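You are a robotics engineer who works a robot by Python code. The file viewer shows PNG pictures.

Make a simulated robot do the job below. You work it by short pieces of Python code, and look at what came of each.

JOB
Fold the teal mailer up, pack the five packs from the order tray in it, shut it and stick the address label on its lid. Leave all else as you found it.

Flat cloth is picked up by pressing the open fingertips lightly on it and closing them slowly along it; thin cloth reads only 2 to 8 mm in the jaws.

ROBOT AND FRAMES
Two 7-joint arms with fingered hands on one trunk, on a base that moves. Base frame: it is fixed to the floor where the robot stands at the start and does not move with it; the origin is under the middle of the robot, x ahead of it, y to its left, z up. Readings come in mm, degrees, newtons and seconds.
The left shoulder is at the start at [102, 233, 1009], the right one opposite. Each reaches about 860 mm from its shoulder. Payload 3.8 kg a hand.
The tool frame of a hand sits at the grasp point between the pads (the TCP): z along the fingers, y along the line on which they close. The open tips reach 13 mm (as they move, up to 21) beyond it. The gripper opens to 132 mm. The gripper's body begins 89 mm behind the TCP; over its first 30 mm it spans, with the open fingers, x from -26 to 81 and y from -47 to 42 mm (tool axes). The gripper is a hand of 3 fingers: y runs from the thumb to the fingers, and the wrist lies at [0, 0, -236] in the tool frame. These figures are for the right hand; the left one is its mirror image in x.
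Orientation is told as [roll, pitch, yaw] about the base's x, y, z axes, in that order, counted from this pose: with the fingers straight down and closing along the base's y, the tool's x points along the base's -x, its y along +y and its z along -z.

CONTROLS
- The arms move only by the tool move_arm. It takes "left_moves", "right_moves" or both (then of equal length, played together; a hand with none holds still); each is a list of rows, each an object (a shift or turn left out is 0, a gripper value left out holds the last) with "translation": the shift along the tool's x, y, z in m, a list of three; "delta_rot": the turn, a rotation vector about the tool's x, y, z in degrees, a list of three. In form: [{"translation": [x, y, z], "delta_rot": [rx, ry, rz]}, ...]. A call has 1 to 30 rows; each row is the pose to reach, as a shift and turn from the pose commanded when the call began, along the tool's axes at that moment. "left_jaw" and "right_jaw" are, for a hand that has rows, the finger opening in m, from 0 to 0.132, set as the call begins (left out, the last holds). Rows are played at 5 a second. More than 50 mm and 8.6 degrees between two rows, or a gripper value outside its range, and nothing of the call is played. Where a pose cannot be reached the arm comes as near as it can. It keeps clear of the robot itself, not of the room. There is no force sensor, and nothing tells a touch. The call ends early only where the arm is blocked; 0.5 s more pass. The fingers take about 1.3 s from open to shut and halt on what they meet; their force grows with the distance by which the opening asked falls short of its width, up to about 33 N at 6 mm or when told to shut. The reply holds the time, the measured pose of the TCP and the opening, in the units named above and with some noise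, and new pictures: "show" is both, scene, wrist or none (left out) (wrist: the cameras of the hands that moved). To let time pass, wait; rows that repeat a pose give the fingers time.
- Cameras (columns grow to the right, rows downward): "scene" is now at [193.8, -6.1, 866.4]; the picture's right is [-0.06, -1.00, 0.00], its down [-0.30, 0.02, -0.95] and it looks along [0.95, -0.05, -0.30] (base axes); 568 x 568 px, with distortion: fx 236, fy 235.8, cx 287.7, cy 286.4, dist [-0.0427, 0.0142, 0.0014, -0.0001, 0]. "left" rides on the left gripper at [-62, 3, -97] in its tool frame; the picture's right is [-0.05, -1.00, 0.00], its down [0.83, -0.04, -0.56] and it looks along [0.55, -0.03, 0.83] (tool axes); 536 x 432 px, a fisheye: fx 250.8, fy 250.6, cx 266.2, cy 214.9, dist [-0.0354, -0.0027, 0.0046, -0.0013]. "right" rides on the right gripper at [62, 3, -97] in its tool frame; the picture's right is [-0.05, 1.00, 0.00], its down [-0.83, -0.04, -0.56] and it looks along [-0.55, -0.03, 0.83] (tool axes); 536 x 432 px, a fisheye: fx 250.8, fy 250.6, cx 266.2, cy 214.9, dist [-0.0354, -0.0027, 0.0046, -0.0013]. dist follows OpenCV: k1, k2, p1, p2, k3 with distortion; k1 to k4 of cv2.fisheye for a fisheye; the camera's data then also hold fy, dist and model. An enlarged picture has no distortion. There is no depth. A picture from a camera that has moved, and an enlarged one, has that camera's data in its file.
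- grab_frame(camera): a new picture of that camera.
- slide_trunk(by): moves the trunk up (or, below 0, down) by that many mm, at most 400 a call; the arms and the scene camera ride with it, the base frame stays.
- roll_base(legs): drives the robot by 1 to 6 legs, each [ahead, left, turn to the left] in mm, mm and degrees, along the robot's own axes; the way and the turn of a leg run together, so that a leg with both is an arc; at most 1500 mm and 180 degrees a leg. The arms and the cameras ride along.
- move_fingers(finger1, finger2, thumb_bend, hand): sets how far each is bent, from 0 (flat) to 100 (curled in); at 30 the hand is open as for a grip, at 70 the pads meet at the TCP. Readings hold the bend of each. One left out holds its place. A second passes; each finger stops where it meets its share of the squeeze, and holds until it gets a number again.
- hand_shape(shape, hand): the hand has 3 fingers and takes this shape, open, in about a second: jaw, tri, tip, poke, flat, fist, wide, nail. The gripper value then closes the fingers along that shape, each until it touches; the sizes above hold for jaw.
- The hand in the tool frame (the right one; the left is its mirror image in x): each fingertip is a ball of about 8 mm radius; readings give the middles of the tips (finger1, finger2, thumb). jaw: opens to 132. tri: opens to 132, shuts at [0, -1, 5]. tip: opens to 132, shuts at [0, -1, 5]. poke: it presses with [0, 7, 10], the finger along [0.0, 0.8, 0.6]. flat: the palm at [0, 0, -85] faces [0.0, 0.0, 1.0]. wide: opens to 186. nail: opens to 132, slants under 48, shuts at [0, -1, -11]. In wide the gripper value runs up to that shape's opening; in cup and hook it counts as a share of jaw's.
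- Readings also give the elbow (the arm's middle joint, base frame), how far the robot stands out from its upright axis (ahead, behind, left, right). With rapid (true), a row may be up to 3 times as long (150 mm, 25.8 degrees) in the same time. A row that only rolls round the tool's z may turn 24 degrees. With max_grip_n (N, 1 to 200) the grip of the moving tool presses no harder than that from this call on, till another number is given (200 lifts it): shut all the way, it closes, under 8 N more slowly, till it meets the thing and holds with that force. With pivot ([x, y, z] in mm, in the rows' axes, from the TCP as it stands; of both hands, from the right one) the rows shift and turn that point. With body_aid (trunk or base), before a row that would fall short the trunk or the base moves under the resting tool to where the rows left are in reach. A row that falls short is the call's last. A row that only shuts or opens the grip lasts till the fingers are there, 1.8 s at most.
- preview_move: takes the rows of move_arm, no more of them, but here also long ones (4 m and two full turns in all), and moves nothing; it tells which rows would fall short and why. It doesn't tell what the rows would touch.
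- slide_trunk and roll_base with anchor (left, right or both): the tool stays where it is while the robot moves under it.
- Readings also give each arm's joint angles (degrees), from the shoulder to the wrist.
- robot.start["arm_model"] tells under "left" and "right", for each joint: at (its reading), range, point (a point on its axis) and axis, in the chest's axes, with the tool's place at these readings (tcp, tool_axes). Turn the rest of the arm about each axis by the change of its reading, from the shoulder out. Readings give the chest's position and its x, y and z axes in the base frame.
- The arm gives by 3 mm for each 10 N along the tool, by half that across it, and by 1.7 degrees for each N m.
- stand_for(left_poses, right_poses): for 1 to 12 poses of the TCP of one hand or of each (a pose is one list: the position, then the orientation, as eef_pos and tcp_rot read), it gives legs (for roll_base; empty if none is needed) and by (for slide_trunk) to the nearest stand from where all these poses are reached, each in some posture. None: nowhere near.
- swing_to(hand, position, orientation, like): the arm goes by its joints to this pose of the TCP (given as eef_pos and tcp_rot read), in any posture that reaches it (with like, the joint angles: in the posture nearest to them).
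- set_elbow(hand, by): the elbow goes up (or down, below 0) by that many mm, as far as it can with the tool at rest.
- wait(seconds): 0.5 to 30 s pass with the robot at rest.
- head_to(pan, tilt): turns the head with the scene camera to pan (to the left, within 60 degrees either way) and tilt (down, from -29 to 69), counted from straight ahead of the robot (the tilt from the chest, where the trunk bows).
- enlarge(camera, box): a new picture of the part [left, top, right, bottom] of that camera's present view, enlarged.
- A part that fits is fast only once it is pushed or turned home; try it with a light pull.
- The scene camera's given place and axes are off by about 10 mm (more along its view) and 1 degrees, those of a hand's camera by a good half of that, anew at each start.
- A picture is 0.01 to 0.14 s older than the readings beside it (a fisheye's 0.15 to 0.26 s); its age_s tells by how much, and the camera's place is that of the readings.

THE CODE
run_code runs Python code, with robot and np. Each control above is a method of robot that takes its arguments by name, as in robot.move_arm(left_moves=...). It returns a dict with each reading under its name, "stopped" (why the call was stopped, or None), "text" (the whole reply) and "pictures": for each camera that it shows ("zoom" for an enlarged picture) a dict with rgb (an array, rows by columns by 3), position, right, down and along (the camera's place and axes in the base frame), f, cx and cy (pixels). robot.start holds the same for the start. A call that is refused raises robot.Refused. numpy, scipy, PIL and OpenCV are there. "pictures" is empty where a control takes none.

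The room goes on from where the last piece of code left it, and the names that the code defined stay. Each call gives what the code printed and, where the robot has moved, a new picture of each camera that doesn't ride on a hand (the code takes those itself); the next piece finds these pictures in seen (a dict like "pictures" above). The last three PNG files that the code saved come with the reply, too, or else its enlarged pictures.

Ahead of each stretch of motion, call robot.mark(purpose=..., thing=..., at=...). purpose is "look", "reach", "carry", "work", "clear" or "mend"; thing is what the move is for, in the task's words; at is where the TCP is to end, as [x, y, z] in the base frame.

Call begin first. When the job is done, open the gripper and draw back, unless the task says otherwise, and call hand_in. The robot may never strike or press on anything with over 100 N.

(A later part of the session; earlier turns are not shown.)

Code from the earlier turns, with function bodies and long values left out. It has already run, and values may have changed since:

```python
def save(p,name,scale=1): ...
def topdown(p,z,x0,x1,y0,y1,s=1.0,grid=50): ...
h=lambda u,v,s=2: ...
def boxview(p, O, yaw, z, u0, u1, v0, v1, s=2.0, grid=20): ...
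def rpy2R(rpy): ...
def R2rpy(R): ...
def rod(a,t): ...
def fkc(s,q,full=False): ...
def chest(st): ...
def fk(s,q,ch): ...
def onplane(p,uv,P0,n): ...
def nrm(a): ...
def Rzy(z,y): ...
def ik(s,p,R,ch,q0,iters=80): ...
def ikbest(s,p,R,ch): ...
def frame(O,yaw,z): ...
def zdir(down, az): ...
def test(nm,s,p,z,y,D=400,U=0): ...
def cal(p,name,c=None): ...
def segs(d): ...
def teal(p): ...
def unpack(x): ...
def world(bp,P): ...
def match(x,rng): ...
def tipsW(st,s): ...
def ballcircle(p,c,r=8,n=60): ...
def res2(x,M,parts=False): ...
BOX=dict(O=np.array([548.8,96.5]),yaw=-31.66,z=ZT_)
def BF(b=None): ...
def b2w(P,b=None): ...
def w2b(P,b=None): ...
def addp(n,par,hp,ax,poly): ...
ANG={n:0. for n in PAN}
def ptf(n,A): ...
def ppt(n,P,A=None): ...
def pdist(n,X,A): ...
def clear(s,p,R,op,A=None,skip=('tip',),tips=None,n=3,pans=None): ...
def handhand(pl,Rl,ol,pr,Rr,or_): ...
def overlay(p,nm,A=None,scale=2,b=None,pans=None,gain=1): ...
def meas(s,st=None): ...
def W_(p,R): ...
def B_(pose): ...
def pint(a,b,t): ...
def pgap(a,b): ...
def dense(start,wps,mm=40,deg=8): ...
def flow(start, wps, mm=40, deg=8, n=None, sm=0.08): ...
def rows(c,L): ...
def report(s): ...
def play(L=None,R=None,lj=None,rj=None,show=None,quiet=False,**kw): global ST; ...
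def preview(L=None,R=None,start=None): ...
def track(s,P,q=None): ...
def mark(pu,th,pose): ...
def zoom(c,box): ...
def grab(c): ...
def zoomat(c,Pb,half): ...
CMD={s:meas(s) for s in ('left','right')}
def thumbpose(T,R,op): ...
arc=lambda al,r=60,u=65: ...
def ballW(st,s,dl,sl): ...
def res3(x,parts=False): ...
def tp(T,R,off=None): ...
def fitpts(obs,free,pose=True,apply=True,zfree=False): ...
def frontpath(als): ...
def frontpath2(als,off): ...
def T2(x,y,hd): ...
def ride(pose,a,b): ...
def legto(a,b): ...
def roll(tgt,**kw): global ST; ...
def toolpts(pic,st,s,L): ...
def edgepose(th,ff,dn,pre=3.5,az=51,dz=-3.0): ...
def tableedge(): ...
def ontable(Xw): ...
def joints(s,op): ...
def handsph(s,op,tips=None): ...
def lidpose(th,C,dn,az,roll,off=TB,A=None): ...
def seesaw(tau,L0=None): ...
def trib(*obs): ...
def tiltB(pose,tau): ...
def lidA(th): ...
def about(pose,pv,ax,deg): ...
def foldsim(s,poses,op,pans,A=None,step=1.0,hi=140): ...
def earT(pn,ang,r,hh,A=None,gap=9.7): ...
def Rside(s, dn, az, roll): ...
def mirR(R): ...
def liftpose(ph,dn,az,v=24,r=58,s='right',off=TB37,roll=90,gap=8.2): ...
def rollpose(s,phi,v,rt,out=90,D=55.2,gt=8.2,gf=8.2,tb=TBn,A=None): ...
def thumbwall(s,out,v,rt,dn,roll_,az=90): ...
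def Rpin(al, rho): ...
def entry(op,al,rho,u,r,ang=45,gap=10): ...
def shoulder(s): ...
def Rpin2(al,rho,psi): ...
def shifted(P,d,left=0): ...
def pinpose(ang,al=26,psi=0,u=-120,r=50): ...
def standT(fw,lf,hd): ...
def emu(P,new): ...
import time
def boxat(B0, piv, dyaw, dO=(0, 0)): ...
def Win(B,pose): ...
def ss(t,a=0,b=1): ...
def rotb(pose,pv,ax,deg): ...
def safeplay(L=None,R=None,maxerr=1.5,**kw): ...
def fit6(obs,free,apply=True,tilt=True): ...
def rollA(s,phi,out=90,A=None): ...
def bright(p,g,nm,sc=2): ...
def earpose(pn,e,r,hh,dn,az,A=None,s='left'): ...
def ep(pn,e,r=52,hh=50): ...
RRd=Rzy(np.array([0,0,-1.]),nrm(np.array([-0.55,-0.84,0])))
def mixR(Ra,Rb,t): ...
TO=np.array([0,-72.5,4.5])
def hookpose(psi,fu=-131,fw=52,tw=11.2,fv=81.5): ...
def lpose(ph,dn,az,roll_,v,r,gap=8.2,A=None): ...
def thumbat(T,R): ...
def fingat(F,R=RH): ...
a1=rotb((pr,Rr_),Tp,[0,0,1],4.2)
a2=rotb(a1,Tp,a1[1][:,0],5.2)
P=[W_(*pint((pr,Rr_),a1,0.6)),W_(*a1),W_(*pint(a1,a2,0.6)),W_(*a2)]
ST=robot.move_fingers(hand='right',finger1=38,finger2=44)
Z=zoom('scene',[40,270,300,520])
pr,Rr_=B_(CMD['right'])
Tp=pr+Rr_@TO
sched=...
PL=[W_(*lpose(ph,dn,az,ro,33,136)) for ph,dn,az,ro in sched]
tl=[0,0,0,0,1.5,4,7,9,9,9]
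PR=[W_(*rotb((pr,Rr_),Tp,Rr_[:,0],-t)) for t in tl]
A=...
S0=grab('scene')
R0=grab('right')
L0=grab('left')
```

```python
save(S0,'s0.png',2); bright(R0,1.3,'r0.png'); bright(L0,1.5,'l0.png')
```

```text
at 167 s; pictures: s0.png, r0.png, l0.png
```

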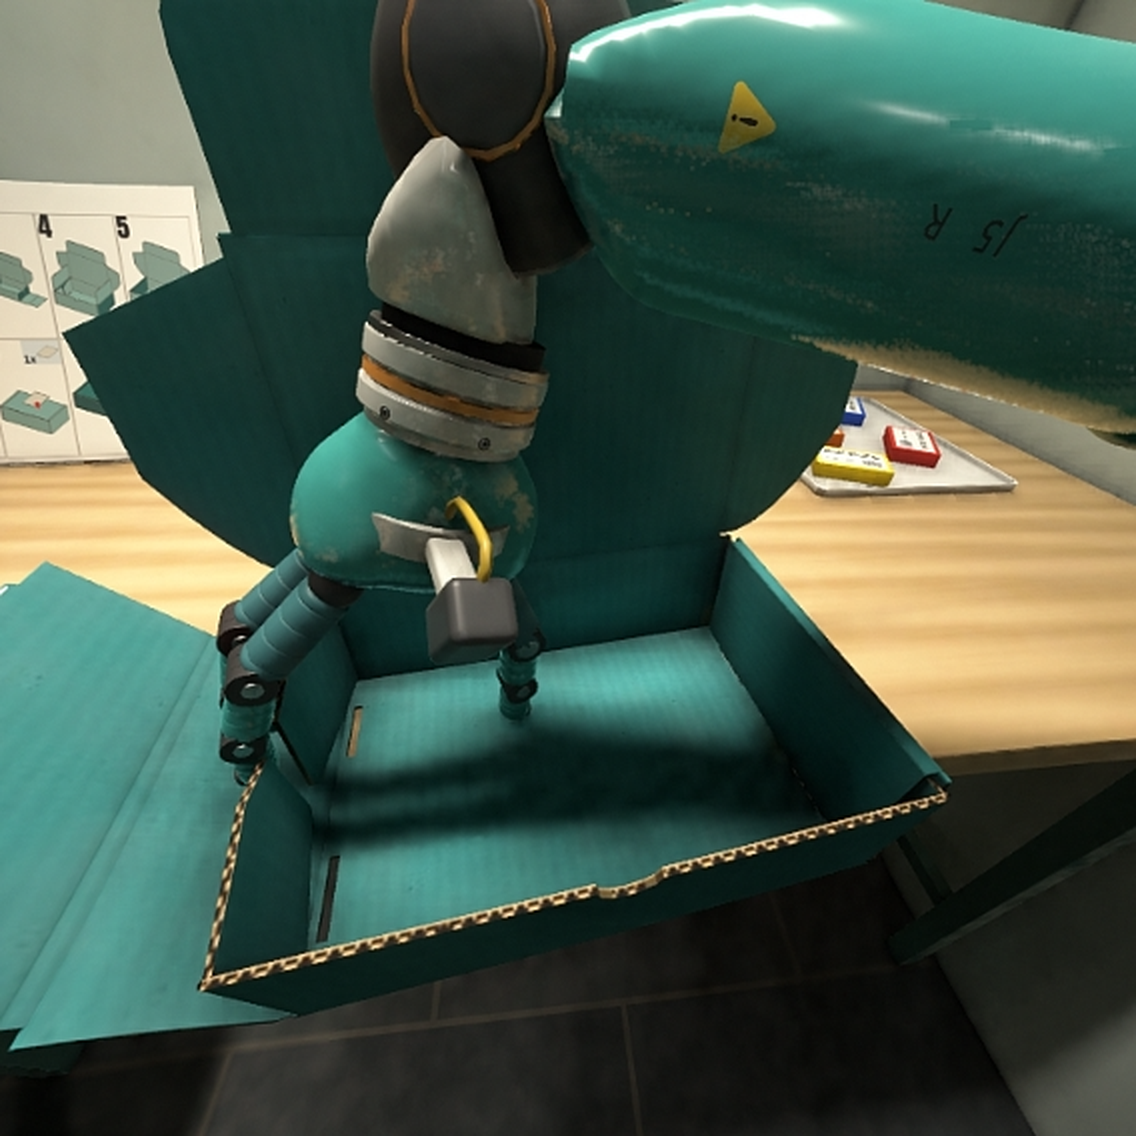

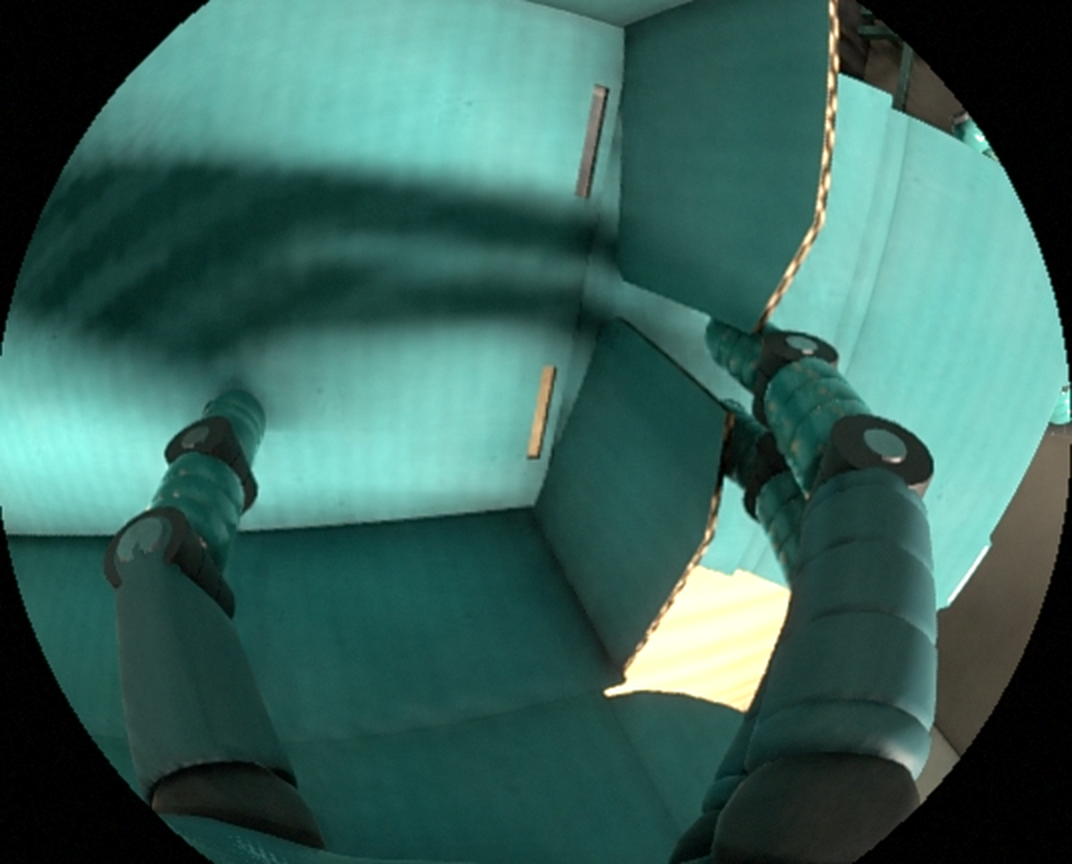

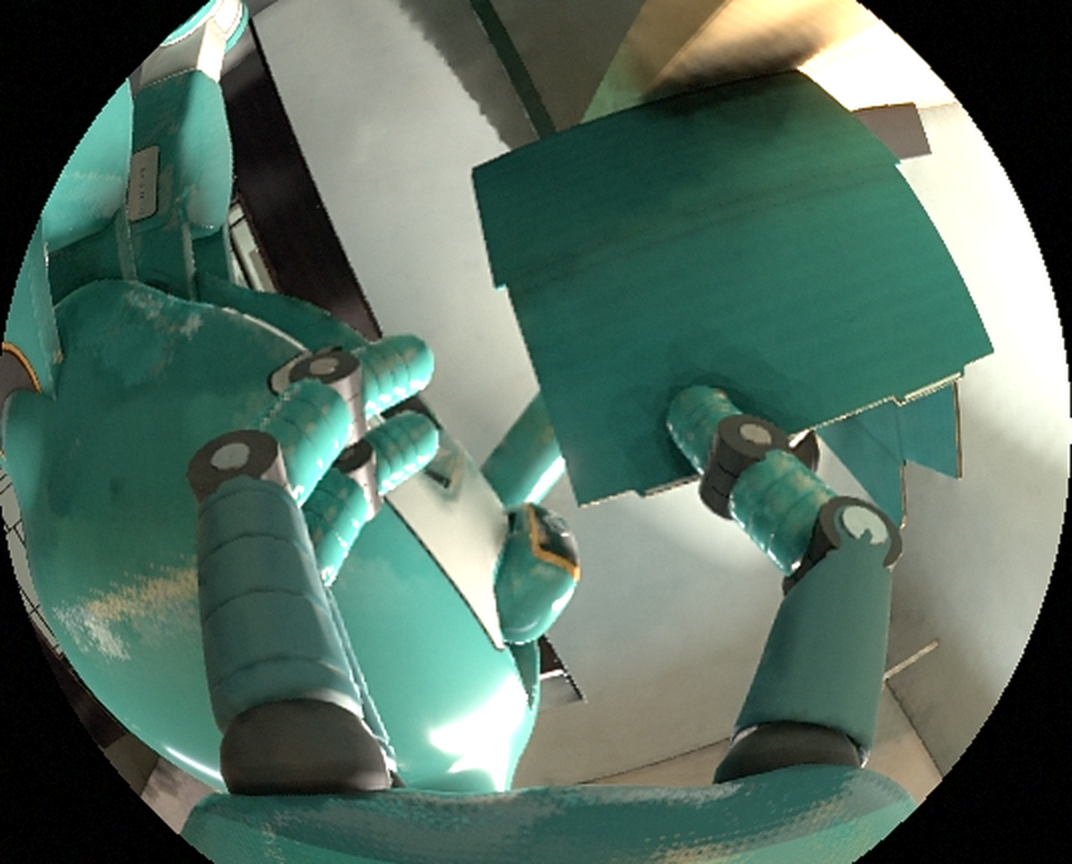

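```python
obs=[(S0,'scene','base',(-120,38.2,3),h(328,899)),(S0,'scene','base',(-120,124.8,3),h(355,731)),(S0,'scene','front',(-123.5,-75.5,1.5),h(208,983)),(S0,'scene','base',(-122,161.5,3),h(357,680)),(S0,'scene','base',(118,161.5,3),h(709,626)),
(S0,'scene','lid',(-115.5,399,3),h(217,234)),(S0,'scene','flL',(-181,368.5,3),h(62,333)),(S0,'scene','front',(123.5,-75.5,1.5),h(943,797)),(S0,'scene','outL',(-202,-1.5,3),h(9,1050)),(S0,'scene','inL',(-282.3,157.5,3),h(46,562)),
(R0,'right','base',(-120,38.2,3),h(592,141)),(R0,'right','base',(-120,124.8,3),h(542,412)),(R0,'right','base',(-122,161.5,3),h(535,506)),(R0,'right','base',(-122,1.5,3),h(623,26)),(R0,'right','efL',(-201,-57.5,1.5),h(759,328)),(R0,'right','ebL',(-201,220.5,1.5),h(730,413)),(R0,'right','outL',(-202,-1.5,3),h(891,95)),
(L0,'left','outL',(-126.5,-1.5,0),h(472,169)),(L0,'left','outL',(-126.5,164.5,0),h(798,70)),(L0,'left','outL',(-202,-1.5,0),h(496,288)),(L0,'left','outL',(-202,164.5,0),h(899,160)),(L0,'left','inL',(-282.3,5.5,0),h(580,506)),(L0,'left','inL',(-282.3,157.5,0),h(994,351))]
x=fit6(obs,['front','back','efL','ebL','outL','topL'],tilt=True,apply=False)
x=fit6(obs,['front','back','efL','ebL','outL','topL'],tilt=False)
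report('left'); report('right'); print(shoulder('left').round(0),shoulder('right').round(0),[round(-ontable(b2w(np.array([u,0,0.]))),1) for u in (-126,0,126)],BOX)
```

```text
d [11.3 -1.7  0.2] rot u,v,w [-0.25  0.32  2.85] {'front': np.float64(86.2), 'back': np.float64(86.1), 'efL': np.float64(81.7), 'ebL': np.float64(82.9), 'outL': np.float64(43.6), 'topL': np.float64(9.2)} res mm [1.  0.3 3.3 2.2 2.  0.7 1.  4.5 1.8 2.6 1.5 1.4 1.3 2.3 2.  0.6 1.5 4.1
 3.8 3.4 2.5 3.1 0.9]
d [10.9 -1.9  0. ] rot u,v,w [0.   0.   2.71] {'front': np.float64(86.7), 'back': np.float64(85.5), 'efL': np.float64(80.8), 'ebL': np.float64(83.3), 'outL': np.float64(44.9), 'topL': np.float64(7.9)} res mm [0.4 0.3 3.8 2.4 1.8 0.7 0.4 3.5 3.1 2.3 1.6 1.2 1.5 2.9 1.8 0.1 1.5 4.9
 4.3 3.5 2.5 3.4 1.1]
  left tcp [-238.4   11.9   88.5] off [1.4 0.6 1.3] rot off [ 0.  -0.  -0.1] grip 59.3 q [-26, 65, -4, 119, -35, 54, -46] tips [[-239.1, -16.9, 61.0], [-234.2, -27.4, 81.8], [-230.7, 47.1, 103.5]]
  right tcp [-90.7 102.4  45.2] off [-3.1  0.1 10.3] rot off [0.2 0.4 0.5] grip 111.7 q [66, 20, -61, 98, -108, 83, 146] tips [[-139.4, 78.2, 55.6], [-141.5, 103.0, 59.2], [-25.5, 117.9, 15.1]]
[-300. -186.  396.] [ 168. -293.  396.] [np.float64(79.1), np.float64(63.4), np.float64(47.7)] {'O': array([376.75830436, -56.85117261]), 'yaw': np.float64(-13.164020734774137), 'z': 796.4}
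at 167 s; pictures: none, as the robot has not moved
```

```python
m=meas('right'); CMD['right']=(m[0]-np.array([0,0,2.5]),CMD['right'][1])
pr,Rr_=B_(CMD['right']); Tp=pr+Rr_@TO; print(pr.round(1),Tp.round(1))
sched=[(47,12,89,122,48),(50,13,90,129,50),(58,14,90,136,54),(67,15,90,143,58),(76,15,90,150,62),(83,15,90,157,66),(76,17,90,164,69),(66,20,90,171,72),(56,23,90,177,72),(48,25,90,180,72)]
PL=[W_(*lpose(ph,dn,az,ro,v,136)) for ph,dn,az,ro,v in sched]
tl=[0,1,4,7.5,10,11,11,11,11,11]; dz=[-5,-7,-7,-7,-7,-7,-7,-7,-7,-7]
PR=[]
for t,z_ in zip(tl,dz):
    a=rotb((pr,Rr_),Tp,Rr_[:,0],-t); PR.append(W_(a[0]+[0,0,z_],a[1]))
for (ph,*_),X,Y in zip(sched,PL,PR):
    A=dict(ANG); A.update(outL=ph,topL=0,inL=0); A2=dict(A); A2.update(outL=ph-6,topL=6,inL=6)
    b=B_(Y); b=(b[0]+[0,0,7],b[1])
    print(ph,B_(X)[0].round(0),clear('left',*B_(X),60,A,skip=('thtip',),n=2),clear('right',*b,88,A2,skip=('th',),n=1,pans=['outL','topL','inL','lid','tuck']),(b[0]+b[1]@np.array([-12.6,50.9,4.5])).round(0))
print(track('left',PL),track('right',PR)); print([np.round(pgap(a,b),1).tolist() for a,b in zip([CMD['left']]+PL,PL)])
```

```text
[-90.7 102.4  42.7] [-26.2 117.3  13. ]
47 [-235.   15.   76.] [(3.8, 'inL', 'thd'), (45.6, 'topL', 'f2tip')] [(14.8, 'table', 'thtip')] [-142.  104.   58.]
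50 [-232.   20.   77.] [(3.8, 'inL', 'thd'), (44.5, 'topL', 'f2tip')] [(13.2, 'table', 'thtip')] [-141.  104.   58.]
58 [-219.   27.   86.] [(4.6, 'inL', 'thd'), (39.3, 'topL', 'f2tip')] [(13.5, 'tuck', 'wrist')] [-138.  104.   64.]
67 [-202.   35.   95.] [(5.7, 'inL', 'thd'), (34.2, 'topL', 'f2tip')] [(9.9, 'tuck', 'wrist')] [-135.  105.   71.]
76 [-183.   43.  100.] [(6.8, 'inL', 'thd'), (28.8, 'topL', 'f2tip')] [(7.3, 'tuck', 'wrist')] [-133.  106.   76.]
83 [-167.   51.  102.] [(7.6, 'inL', 'thd'), (24.2, 'outL', 'f2tip')] [(2.4, 'topL', 'f2tip')] [-131.  106.   78.]
76 [-185.   58.   97.] [(6.3, 'inL', 'thd'), (35.7, 'outL', 'f2tip')] [(6.3, 'tuck', 'wrist')] [-131.  106.   78.]
66 [-209.   66.   88.] [(4.3, 'inL', 'thd'), (44.3, 'table', 'f1tip')] [(6.3, 'tuck', 'wrist')] [-131.  106.   78.]
56 [-231.   70.   76.] [(2.0, 'inL', 'thd'), (32.0, 'table', 'f1tip')] [(6.3, 'tuck', 'wrist')] [-131.  106.   78.]
48 [-246.   72.   64.] [(0.2, 'inL', 'thd'), (20.9, 'table', 'f1tip')] [(6.3, 'tuck', 'wrist')] [-131.  106.   78.]
(array([-16.,  62.,  -1., 117., -57.,  56., -86.]), np.float64(0.0), np.float64(18.6)) (array([ 66.,  27., -63.,  98., -98.,  71., 139.]), np.float64(0.0), np.float64(25.8))
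[[13.0, 6.0], [6.1, 7.4], [17.6, 7.1], [20.4, 7.1], [21.4, 7.0], [17.7, 7.0], [19.9, 7.3], [26.8, 7.6], [25.4, 6.7], [19.6, 3.6]]
at 167 s; pictures: none, as the robot has not moved
```

```python
mark('work','left side wall of the mailer',PL[-1])
safeplay(L=PL,R=PR)
time.sleep(0.2)
ANG.update(outL=46,topL=1,inL=1)
S0=grab('scene'); R0=grab('right'); L0=grab('left'); overlay(S0,'scene',ANG).save('o.png'); overlay(R0,'right',ANG,gain=1.3).save('or.png'); overlay(L0,'left',ANG,gain=1.3).save('ol.png')
print(ST['right_fingertips'],ST['right_bend'])
```

```text
left tcp [-245.1   70.9   66.8] off [ 0.8 -1.1  3.3] rot off [ 0.3 -0.4  0.1] grip 59.8 q [-16, 61, 0, 117, -58, 57, -86] tips [[-256.3, 82.8, 30.5], [-255.5, 59.0, 30.0], [-225.2, 71.7, 100.3]]
  right tcp [-82.  104.8  55.7] off [2.1 0.9 7.9] rot off [ 0.6 -1.   0.3] grip 111.6 q [62, 24, -56, 99, -103, 79, 139] tips [[-128.3, 81.4, 74.8], [-129.7, 106.3, 77.7], [-22.5, 118.8, 14.8]]
[[12.0, 53.2, 9.1], [-12.6, 50.9, 4.5], [0.4, -73.4, 4.2]] [42.0, 44.0, 34.0]
at 169 s; pictures: scene, o.png, or.png, ol.png
```

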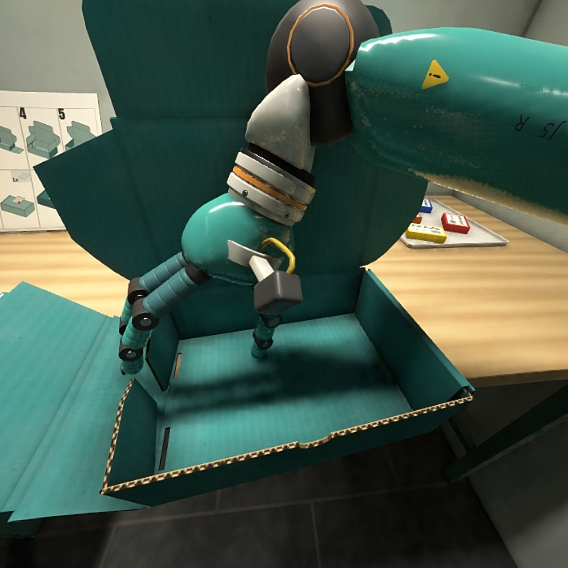

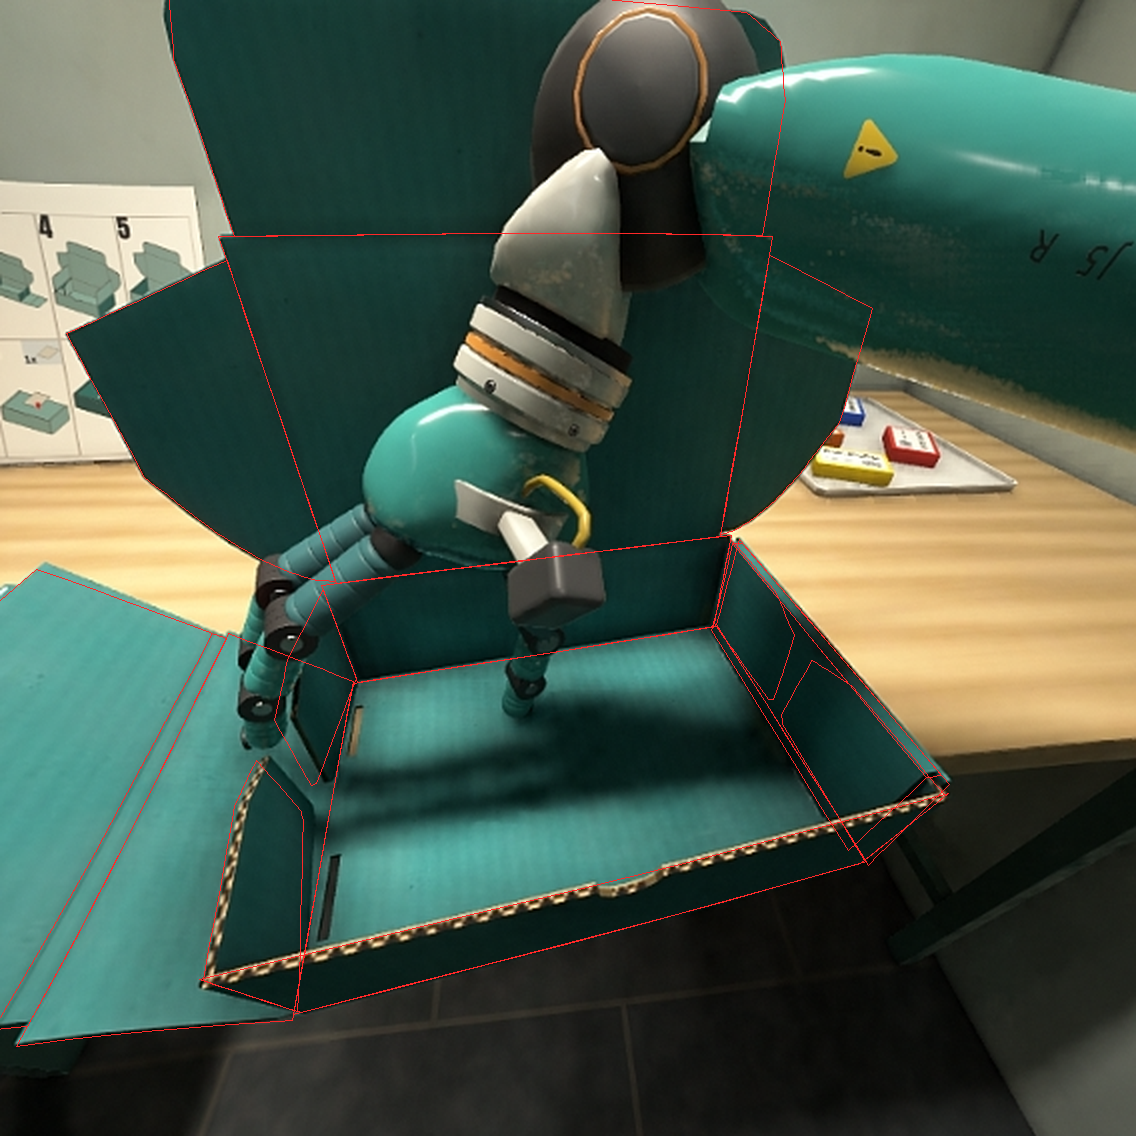

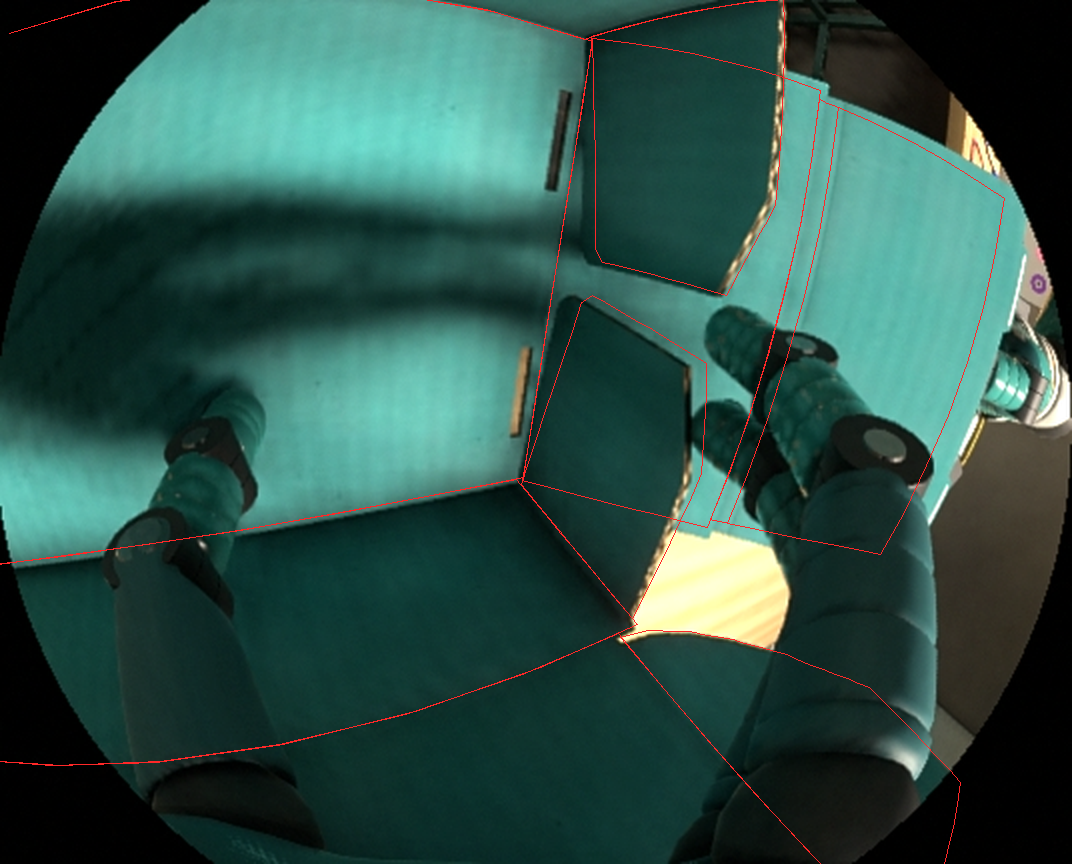

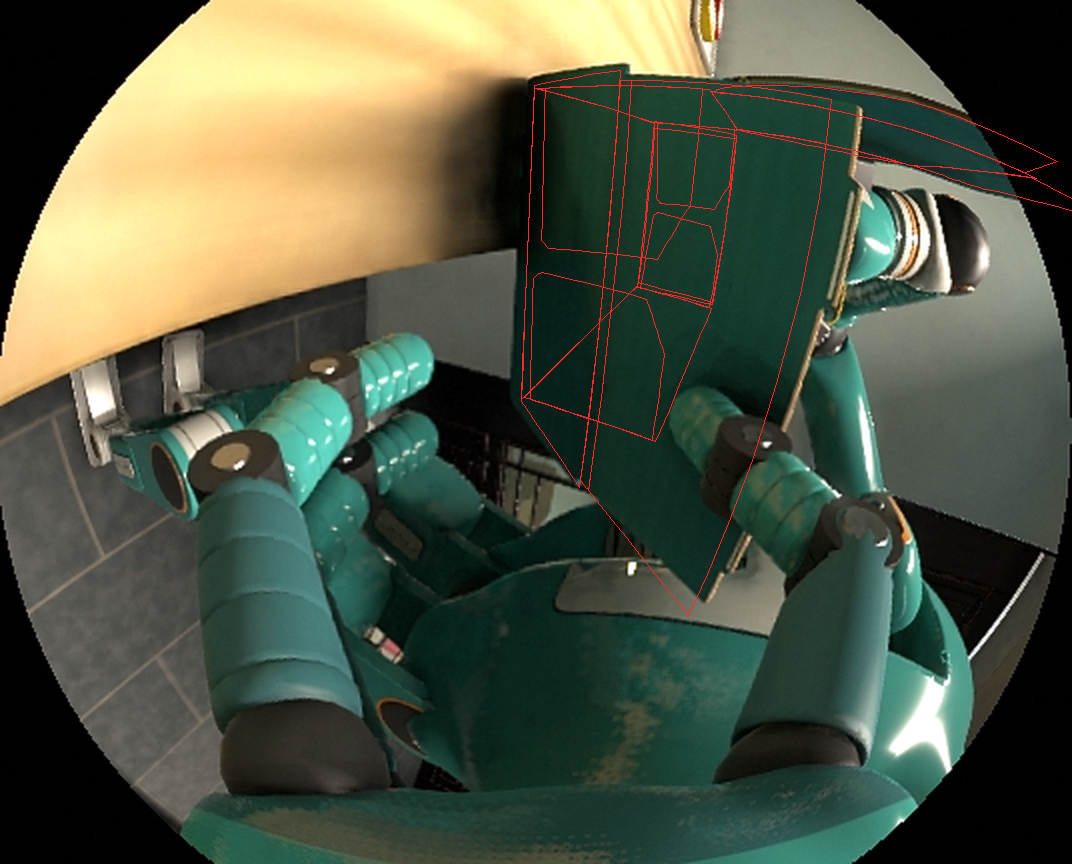

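```python
pr,Rr_=B_(CMD['right']); print(pr.round(1))
wps=[(pr+[4,0,28],Rr_),(np.array([-30,95,85.]),mixR(Rr_,RRd,0.35)),(np.array([30,87,72.]),mixR(Rr_,RRd,0.8)),(np.array([56,86,40.]),RRd)]
P=flow(CMD['right'],[W_(*w) for w in wps],mm=32,deg=8)+[W_(np.array([57,86,21.]),RRd),W_(np.array([57,86,13.]),RRd),W_(np.array([57,86,8.5]),RRd)]
c=[clear('right',*B_(X),127,ANG,skip=(),n=1)[0] for i,X in enumerate(P[:-3])]; print(c)
assert min(x[0] for x in c)>3
mark('reach','floor of the mailer, to hold it',P[-1])
safeplay(R=P,rj=127)
time.sleep(0.2)
S0=grab('scene'); R0=grab('right'); overlay(S0,'scene',ANG).save('o.png'); overlay(R0,'right',ANG,gain=1.3).save('or.png')
TJ46=np.array([0,-31.5,5.5])
def rollposeF(phi,v,rt,out=89,D=62.5,tb=TJ46,g=9.0):
    A=rollA('left',phi,out)
    Fo=ppt('outL',np.array([-(126.5+rt),v,-g]),A)
    T=lambda d: ppt('inL',np.array([-(209+d),v,-g]),A)
    ds=np.arange(10,74,0.25); e=np.array([np.linalg.norm(T(d)-Fo)-D for d in ds])
    idx=np.where((e[:-1]<=0)&(e[1:]>0))[0]; d=ds[idx[-1]] if len(idx) else ds[np.argmin(abs(e))]
    y=nrm(Fo-T(d)); x=np.array([0,-1.,0]); R=np.c_[x,y,np.cross(x,y)]
    return (T(d)-R@tb,R),d,A
for phi,rt in [(12,60),(35,60),(60,60),(75,60),(88,59),(105,55),(120,50),(135,42)]:
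    (p,R),d,A=rollposeF(phi,74,rt); A.update(efL=90,ebL=90)
    print(phi,d,p.round(0),round(np.degrees(np.arcsin(-R[2,2]))),clear('left',p,R,46,A,skip=('tip',),n=2),round(float(np.atleast_1d(handhand(p,R,46,*B_(meas('right')),127))[0])))
```

```text
[-84.  103.9  47.8]
[(8.3, 'tuck', 'wrist'), (11.1, 'tuck', 'wrist'), (15.6, 'tuck', 'wrist'), (21.0, 'tuck', 'wrist'), (22.5, 'back', 'thtip'), (18.9, 'back', 'thtip'), (14.5, 'back', 'thtip'), (9.3, 'back', 'thtip')]
  right tcp [59.7 86.  18. ] off [2.7 0.  9.5] rot off [0.1 0.4 0.3] grip 125.9 q [68, 36, -70, 110, -114, 90, 105] tips [[30.9, 18.3, 12.2], [9.9, 32.1, 13.4], [99.9, 147.4, 13.7]]
12 38.0 [-140.   74.   93.] 7 [(10.3, 'inL', 'thd'), (10.6, 'outL', 'f1d')] 137
35 35.75 [-132.   74.   92.] 22 [(10.7, 'inL', 'thd'), (11.1, 'outL', 'f1d')] 126
60 35.5 [-123.   74.   89.] 38 [(10.8, 'outL', 'f1d'), (10.9, 'inL', 'thd')] 109
75 36.5 [-119.   74.   86.] 48 [(10.2, 'outL', 'f1d'), (10.8, 'inL', 'thd')] 100
88 37.75 [-115.   74.   82.] 56 [(9.5, 'outL', 'f1d'), (10.8, 'inL', 'thd')] 93
105 40.0 [-112.   74.   74.] 66 [(8.4, 'outL', 'f1d'), (10.5, 'inL', 'thd')] 87
120 44.75 [-110.   74.   65.] 74 [(7.2, 'outL', 'f1d'), (10.1, 'inL', 'thd')] 82
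135 53.5 [-108.   74.   52.] 83 [(5.9, 'outL', 'f1d'), (9.6, 'inL', 'thd')] 73
at 171 s; pictures: scene, o.png, or.png
```

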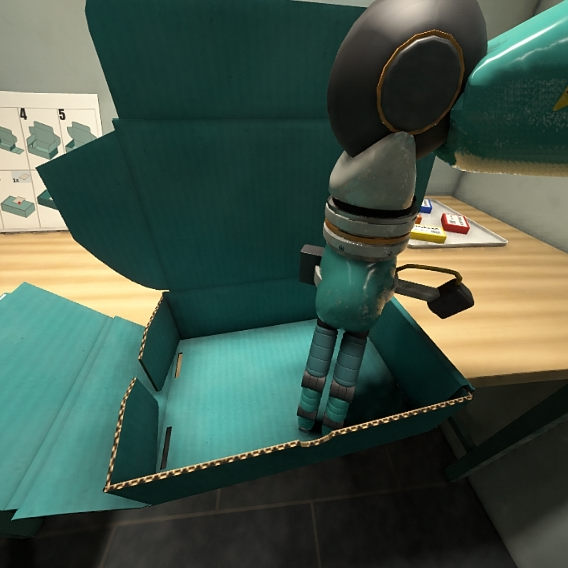

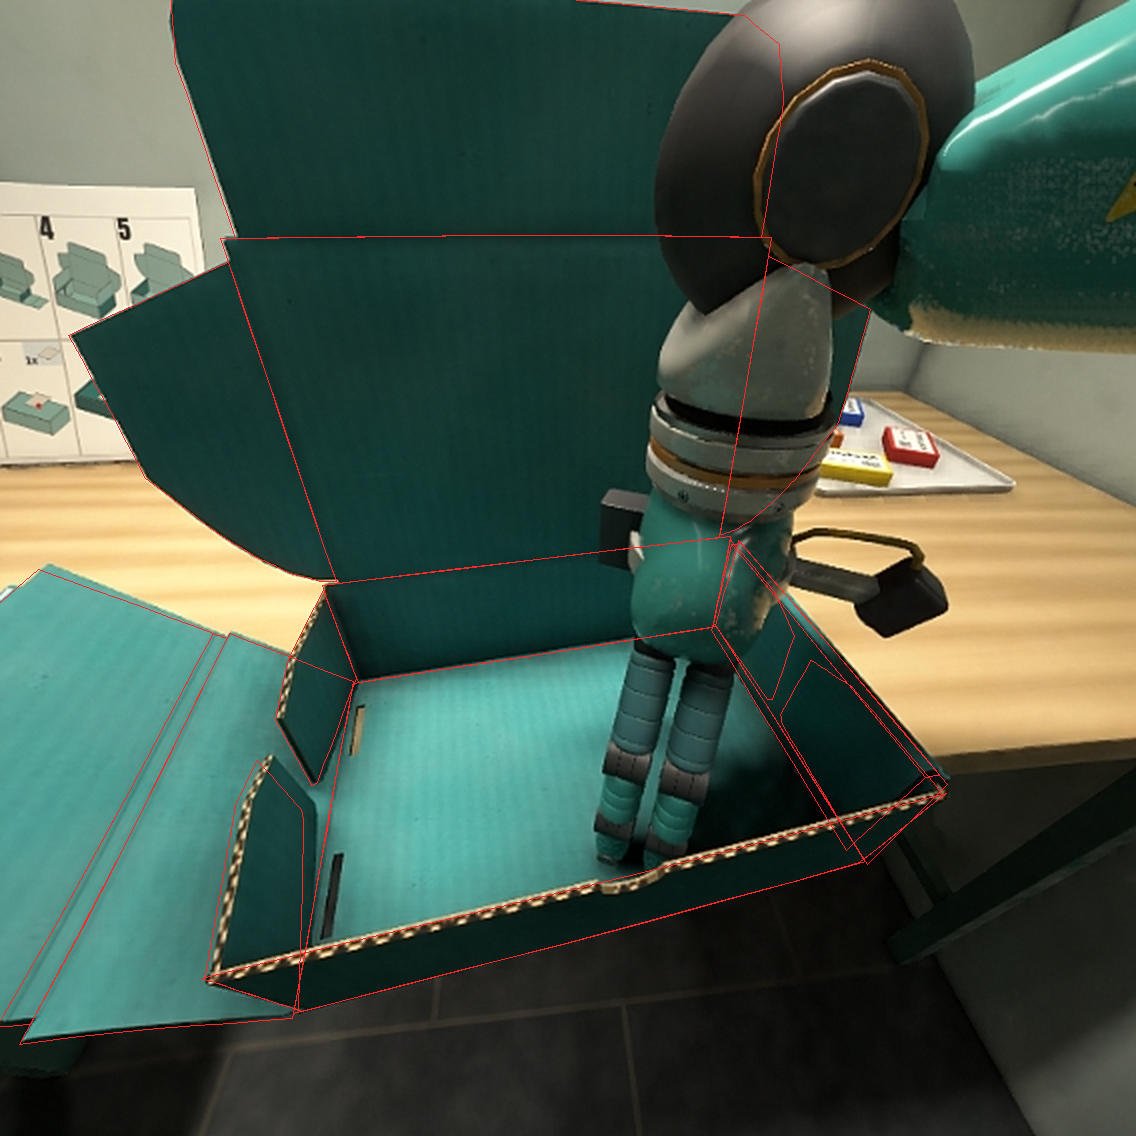

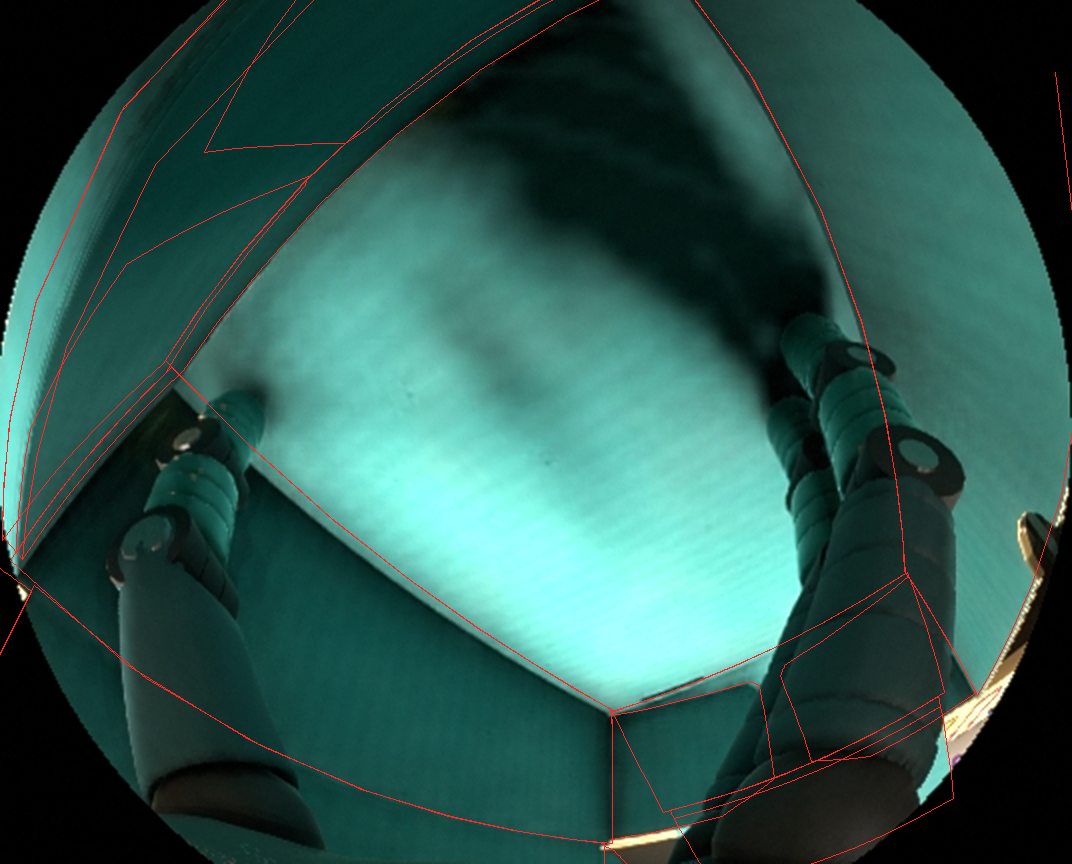

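```python
def lpose46(ph,dn,v,r):
    A=dict(ANG); A['outL']=ph
    T=ppt('outL',np.array([-(126.5+r),v,-9]),A); R=Rside('left',dn,90,180)
    return T-R@TJ46,R
wps=[lpose46(56,20,73,133),lpose46(70,13,74,128),lpose46(84,8,74,123)]+[rollposeF(phi,74,rt)[0] for phi,rt in [(14,60),(35,60),(60,60),(75,60),(88,59)]]
P=flow(CMD['left'],[W_(*w) for w in wps],mm=17,deg=6.5)
print(len(P),track('left',P),[B_(X)[0].round(0).tolist() for X in P])
mark('work','left side wall and inner panel of the mailer',P[-1])
safeplay(L=P,lj=46)
time.sleep(0.3)
ANG.update(outL=90,topL=43,inL=45,efL=90,ebL=90)
S0=grab('scene'); L0=grab('left'); Z=zoom('scene',[60,270,300,510]); overlay(Z,'scene',ANG,gain=1.6).save('oz.png'); ZR=zoom('right',[290,310,420,430]); overlay(ZR,'right',ANG,gain=2.5).save('or.png'); overlay(L0,'left',ANG,gain=1.3).save('ol.png')
print(ST['left_fingertips'])
```

```text
14 (array([  31.,   64.,  -36.,  138., -110.,   66.,  -10.]), np.float64(0.0), np.float64(6.2)) [[-232.0, 73.0, 73.0], [-218.0, 73.0, 80.0], [-202.0, 74.0, 85.0], [-186.0, 74.0, 89.0], [-170.0, 74.0, 91.0], [-153.0, 74.0, 92.0], [-138.0, 74.0, 93.0], [-133.0, 74.0, 92.0], [-130.0, 74.0, 91.0], [-127.0, 74.0, 90.0], [-124.0, 74.0, 89.0], [-121.0, 74.0, 87.0], [-118.0, 74.0, 85.0], [-115.0, 74.0, 82.0]]
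  left tcp [-113.7   72.8   84.9] off [ 1.6 -1.2  3. ] rot off [ 0.5  0.  -0. ] grip 43.4 q [31, 63, -36, 139, -110, 67, -10] tips [[-136.6, 84.1, 63.5], [-136.9, 60.9, 63.2], [-86.6, 73.2, 98.4]]
[[-11.1, 31.0, 5.3], [12.1, 31.3, 5.2], [-0.6, -30.0, 3.7]]
at 175 s; pictures: scene, oz.png, or.png, ol.png
```

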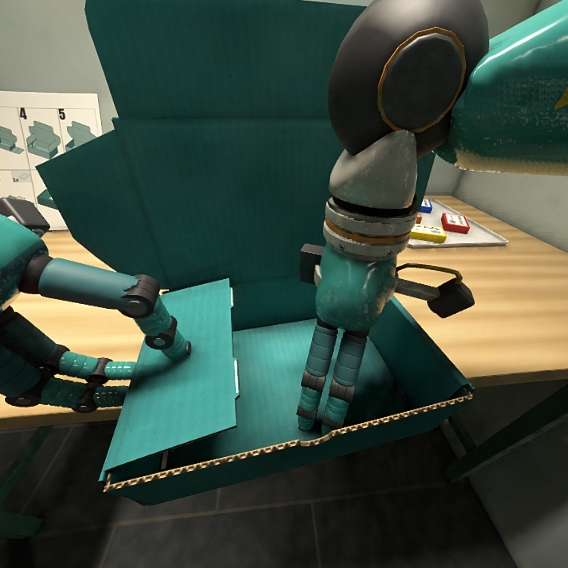

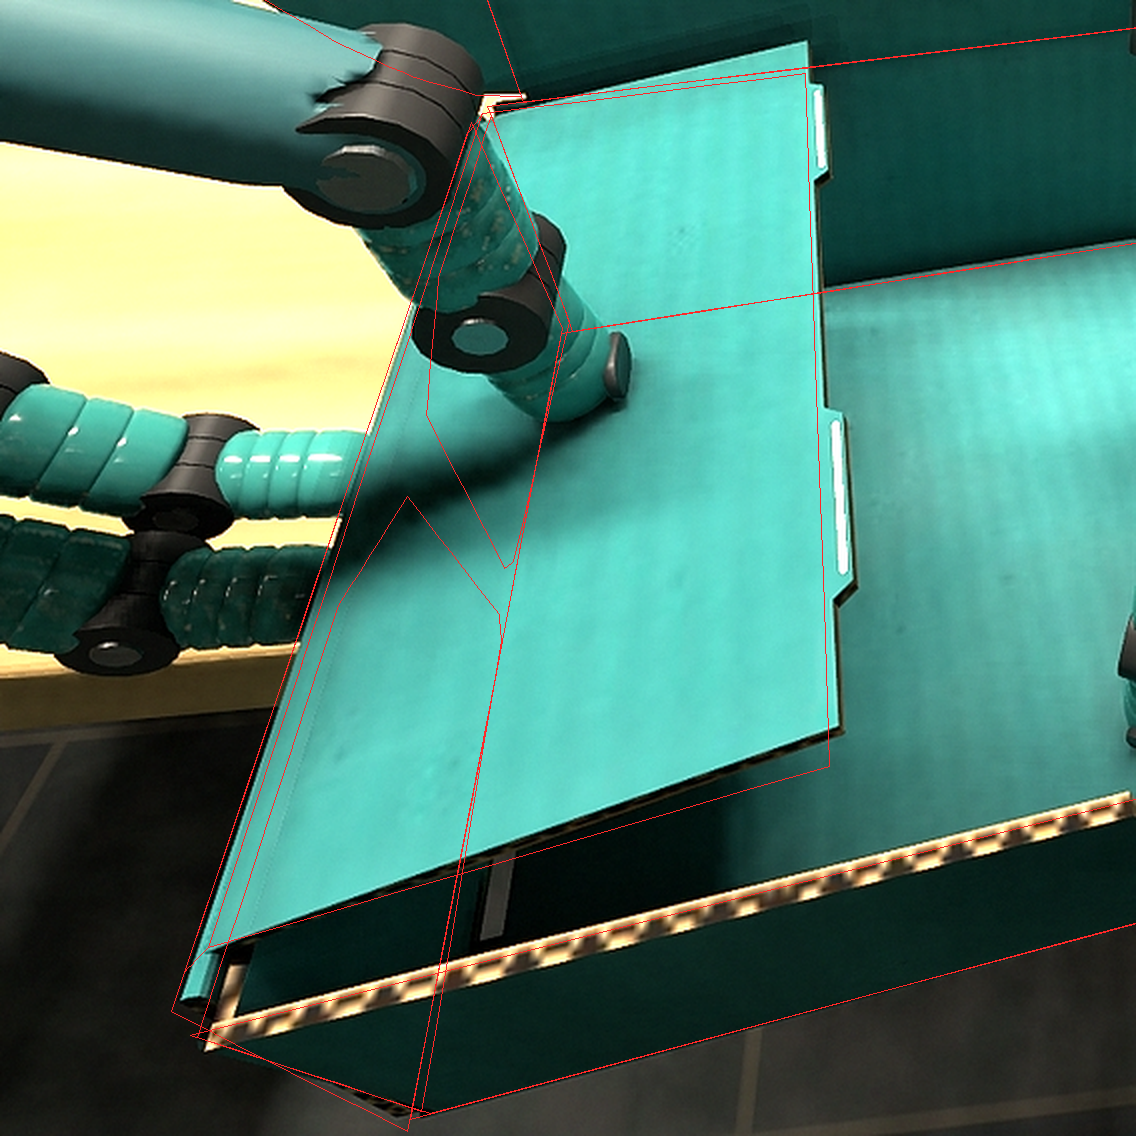

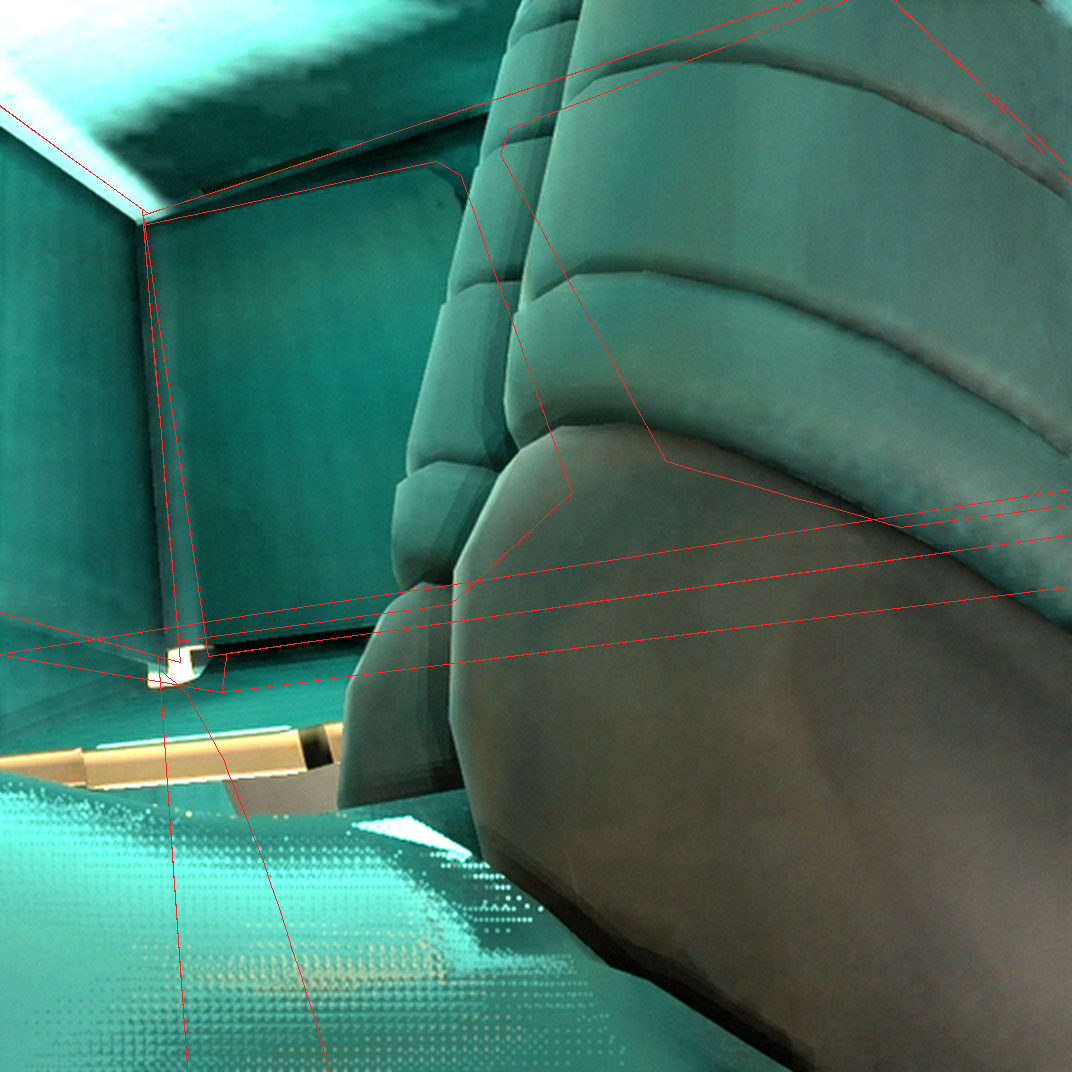

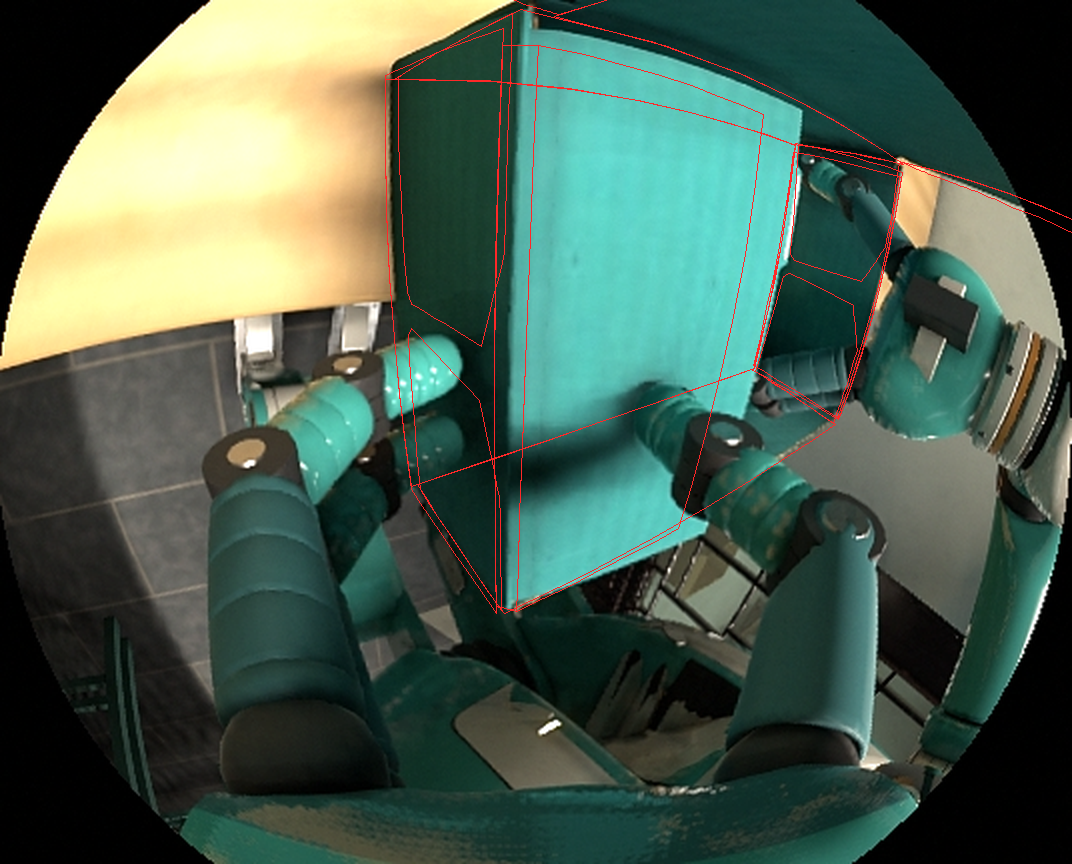

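```python
import inspect
ps=grab('scene'); pl=grab('left'); pr=grab('right')
save(ps,'s.png',2); save(pl,'l.png',2); save(pr,'r.png',2)
report('left'); report('right')
print(B_(CMD['left']))
wps=[rollposeF(a,74,b,out=88.5) for a,b in ((105,55),(120,50),(135,42))]
for w in wps:
    print(w[0][0].round(1),w[0][1][:,2].round(2),w[1])
Rv=np.c_[[0,-1.,0],[-1.,0,0],[0,0,-1.]]
print(np.linalg.det(Rv))
P=dense(CMD['left'],[W_(*w[0]) for w in wps]+[W_(np.array([-123,74,36.]),Rv)],10,4)
for i in range(1,len(P)+1,3):
    q,e,m=track('left',P[:i]); print(i,np.round(q),round(e,2),np.round(m,1))
q,e,m=track('left',P); print(np.round(q),e,m)
```

```text
left tcp [-113.7   72.8   84.9] off [ 1.6 -1.2  3. ] rot off [ 0.5  0.  -0. ] grip 43.4 q [31, 63, -36, 139, -110, 67, -10] tips [[-136.6, 84.1, 63.5], [-136.9, 60.9, 63.2], [-86.6, 73.2, 98.4]]
  right tcp [59.3 86.2 18. ] off [2.3 0.2 9.5] rot off [0.1 0.5 0.5] grip 126.5 q [68, 36, -70, 110, -114, 90, 105] tips [[30.7, 18.4, 12.3], [9.6, 32.2, 13.6], [99.3, 147.7, 13.5]]
(array([-115.35660261,   74.        ,   81.91183976]), array([[-1.95336497e-16, -8.33848247e-01,  5.51993751e-01],
       [-1.00000000e+00,  1.94254400e-16, -9.28190955e-17],
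       [-1.61311858e-17, -5.51993751e-01, -8.33848247e-01]]))
[-112.7   74.    74.2] [ 0.42  0.   -0.91] 40.0
[-110.1   74.    65.2] [ 0.28  0.   -0.96] 44.75
[-108.1   74.    52.5] [ 0.12  0.   -0.99] 53.5
1.0
1 [  34.   62.  -38.  138. -111.   70.   -8.] 0.0 6.2
4 [  44.   60.  -47.  137. -113.   77.   -0.] 0.0 6.2
7 [  57.   57.  -60.  134. -113.   81.    7.] 0.0 6.2
10 [  69.   55.  -74.  131. -111.   81.   13.] 0.0 6.2
[  75.   54.  -81.  129. -109.   80.   16.] 0.0 6.2
at 175 s; pictures: s.png, l.png, r.png
```

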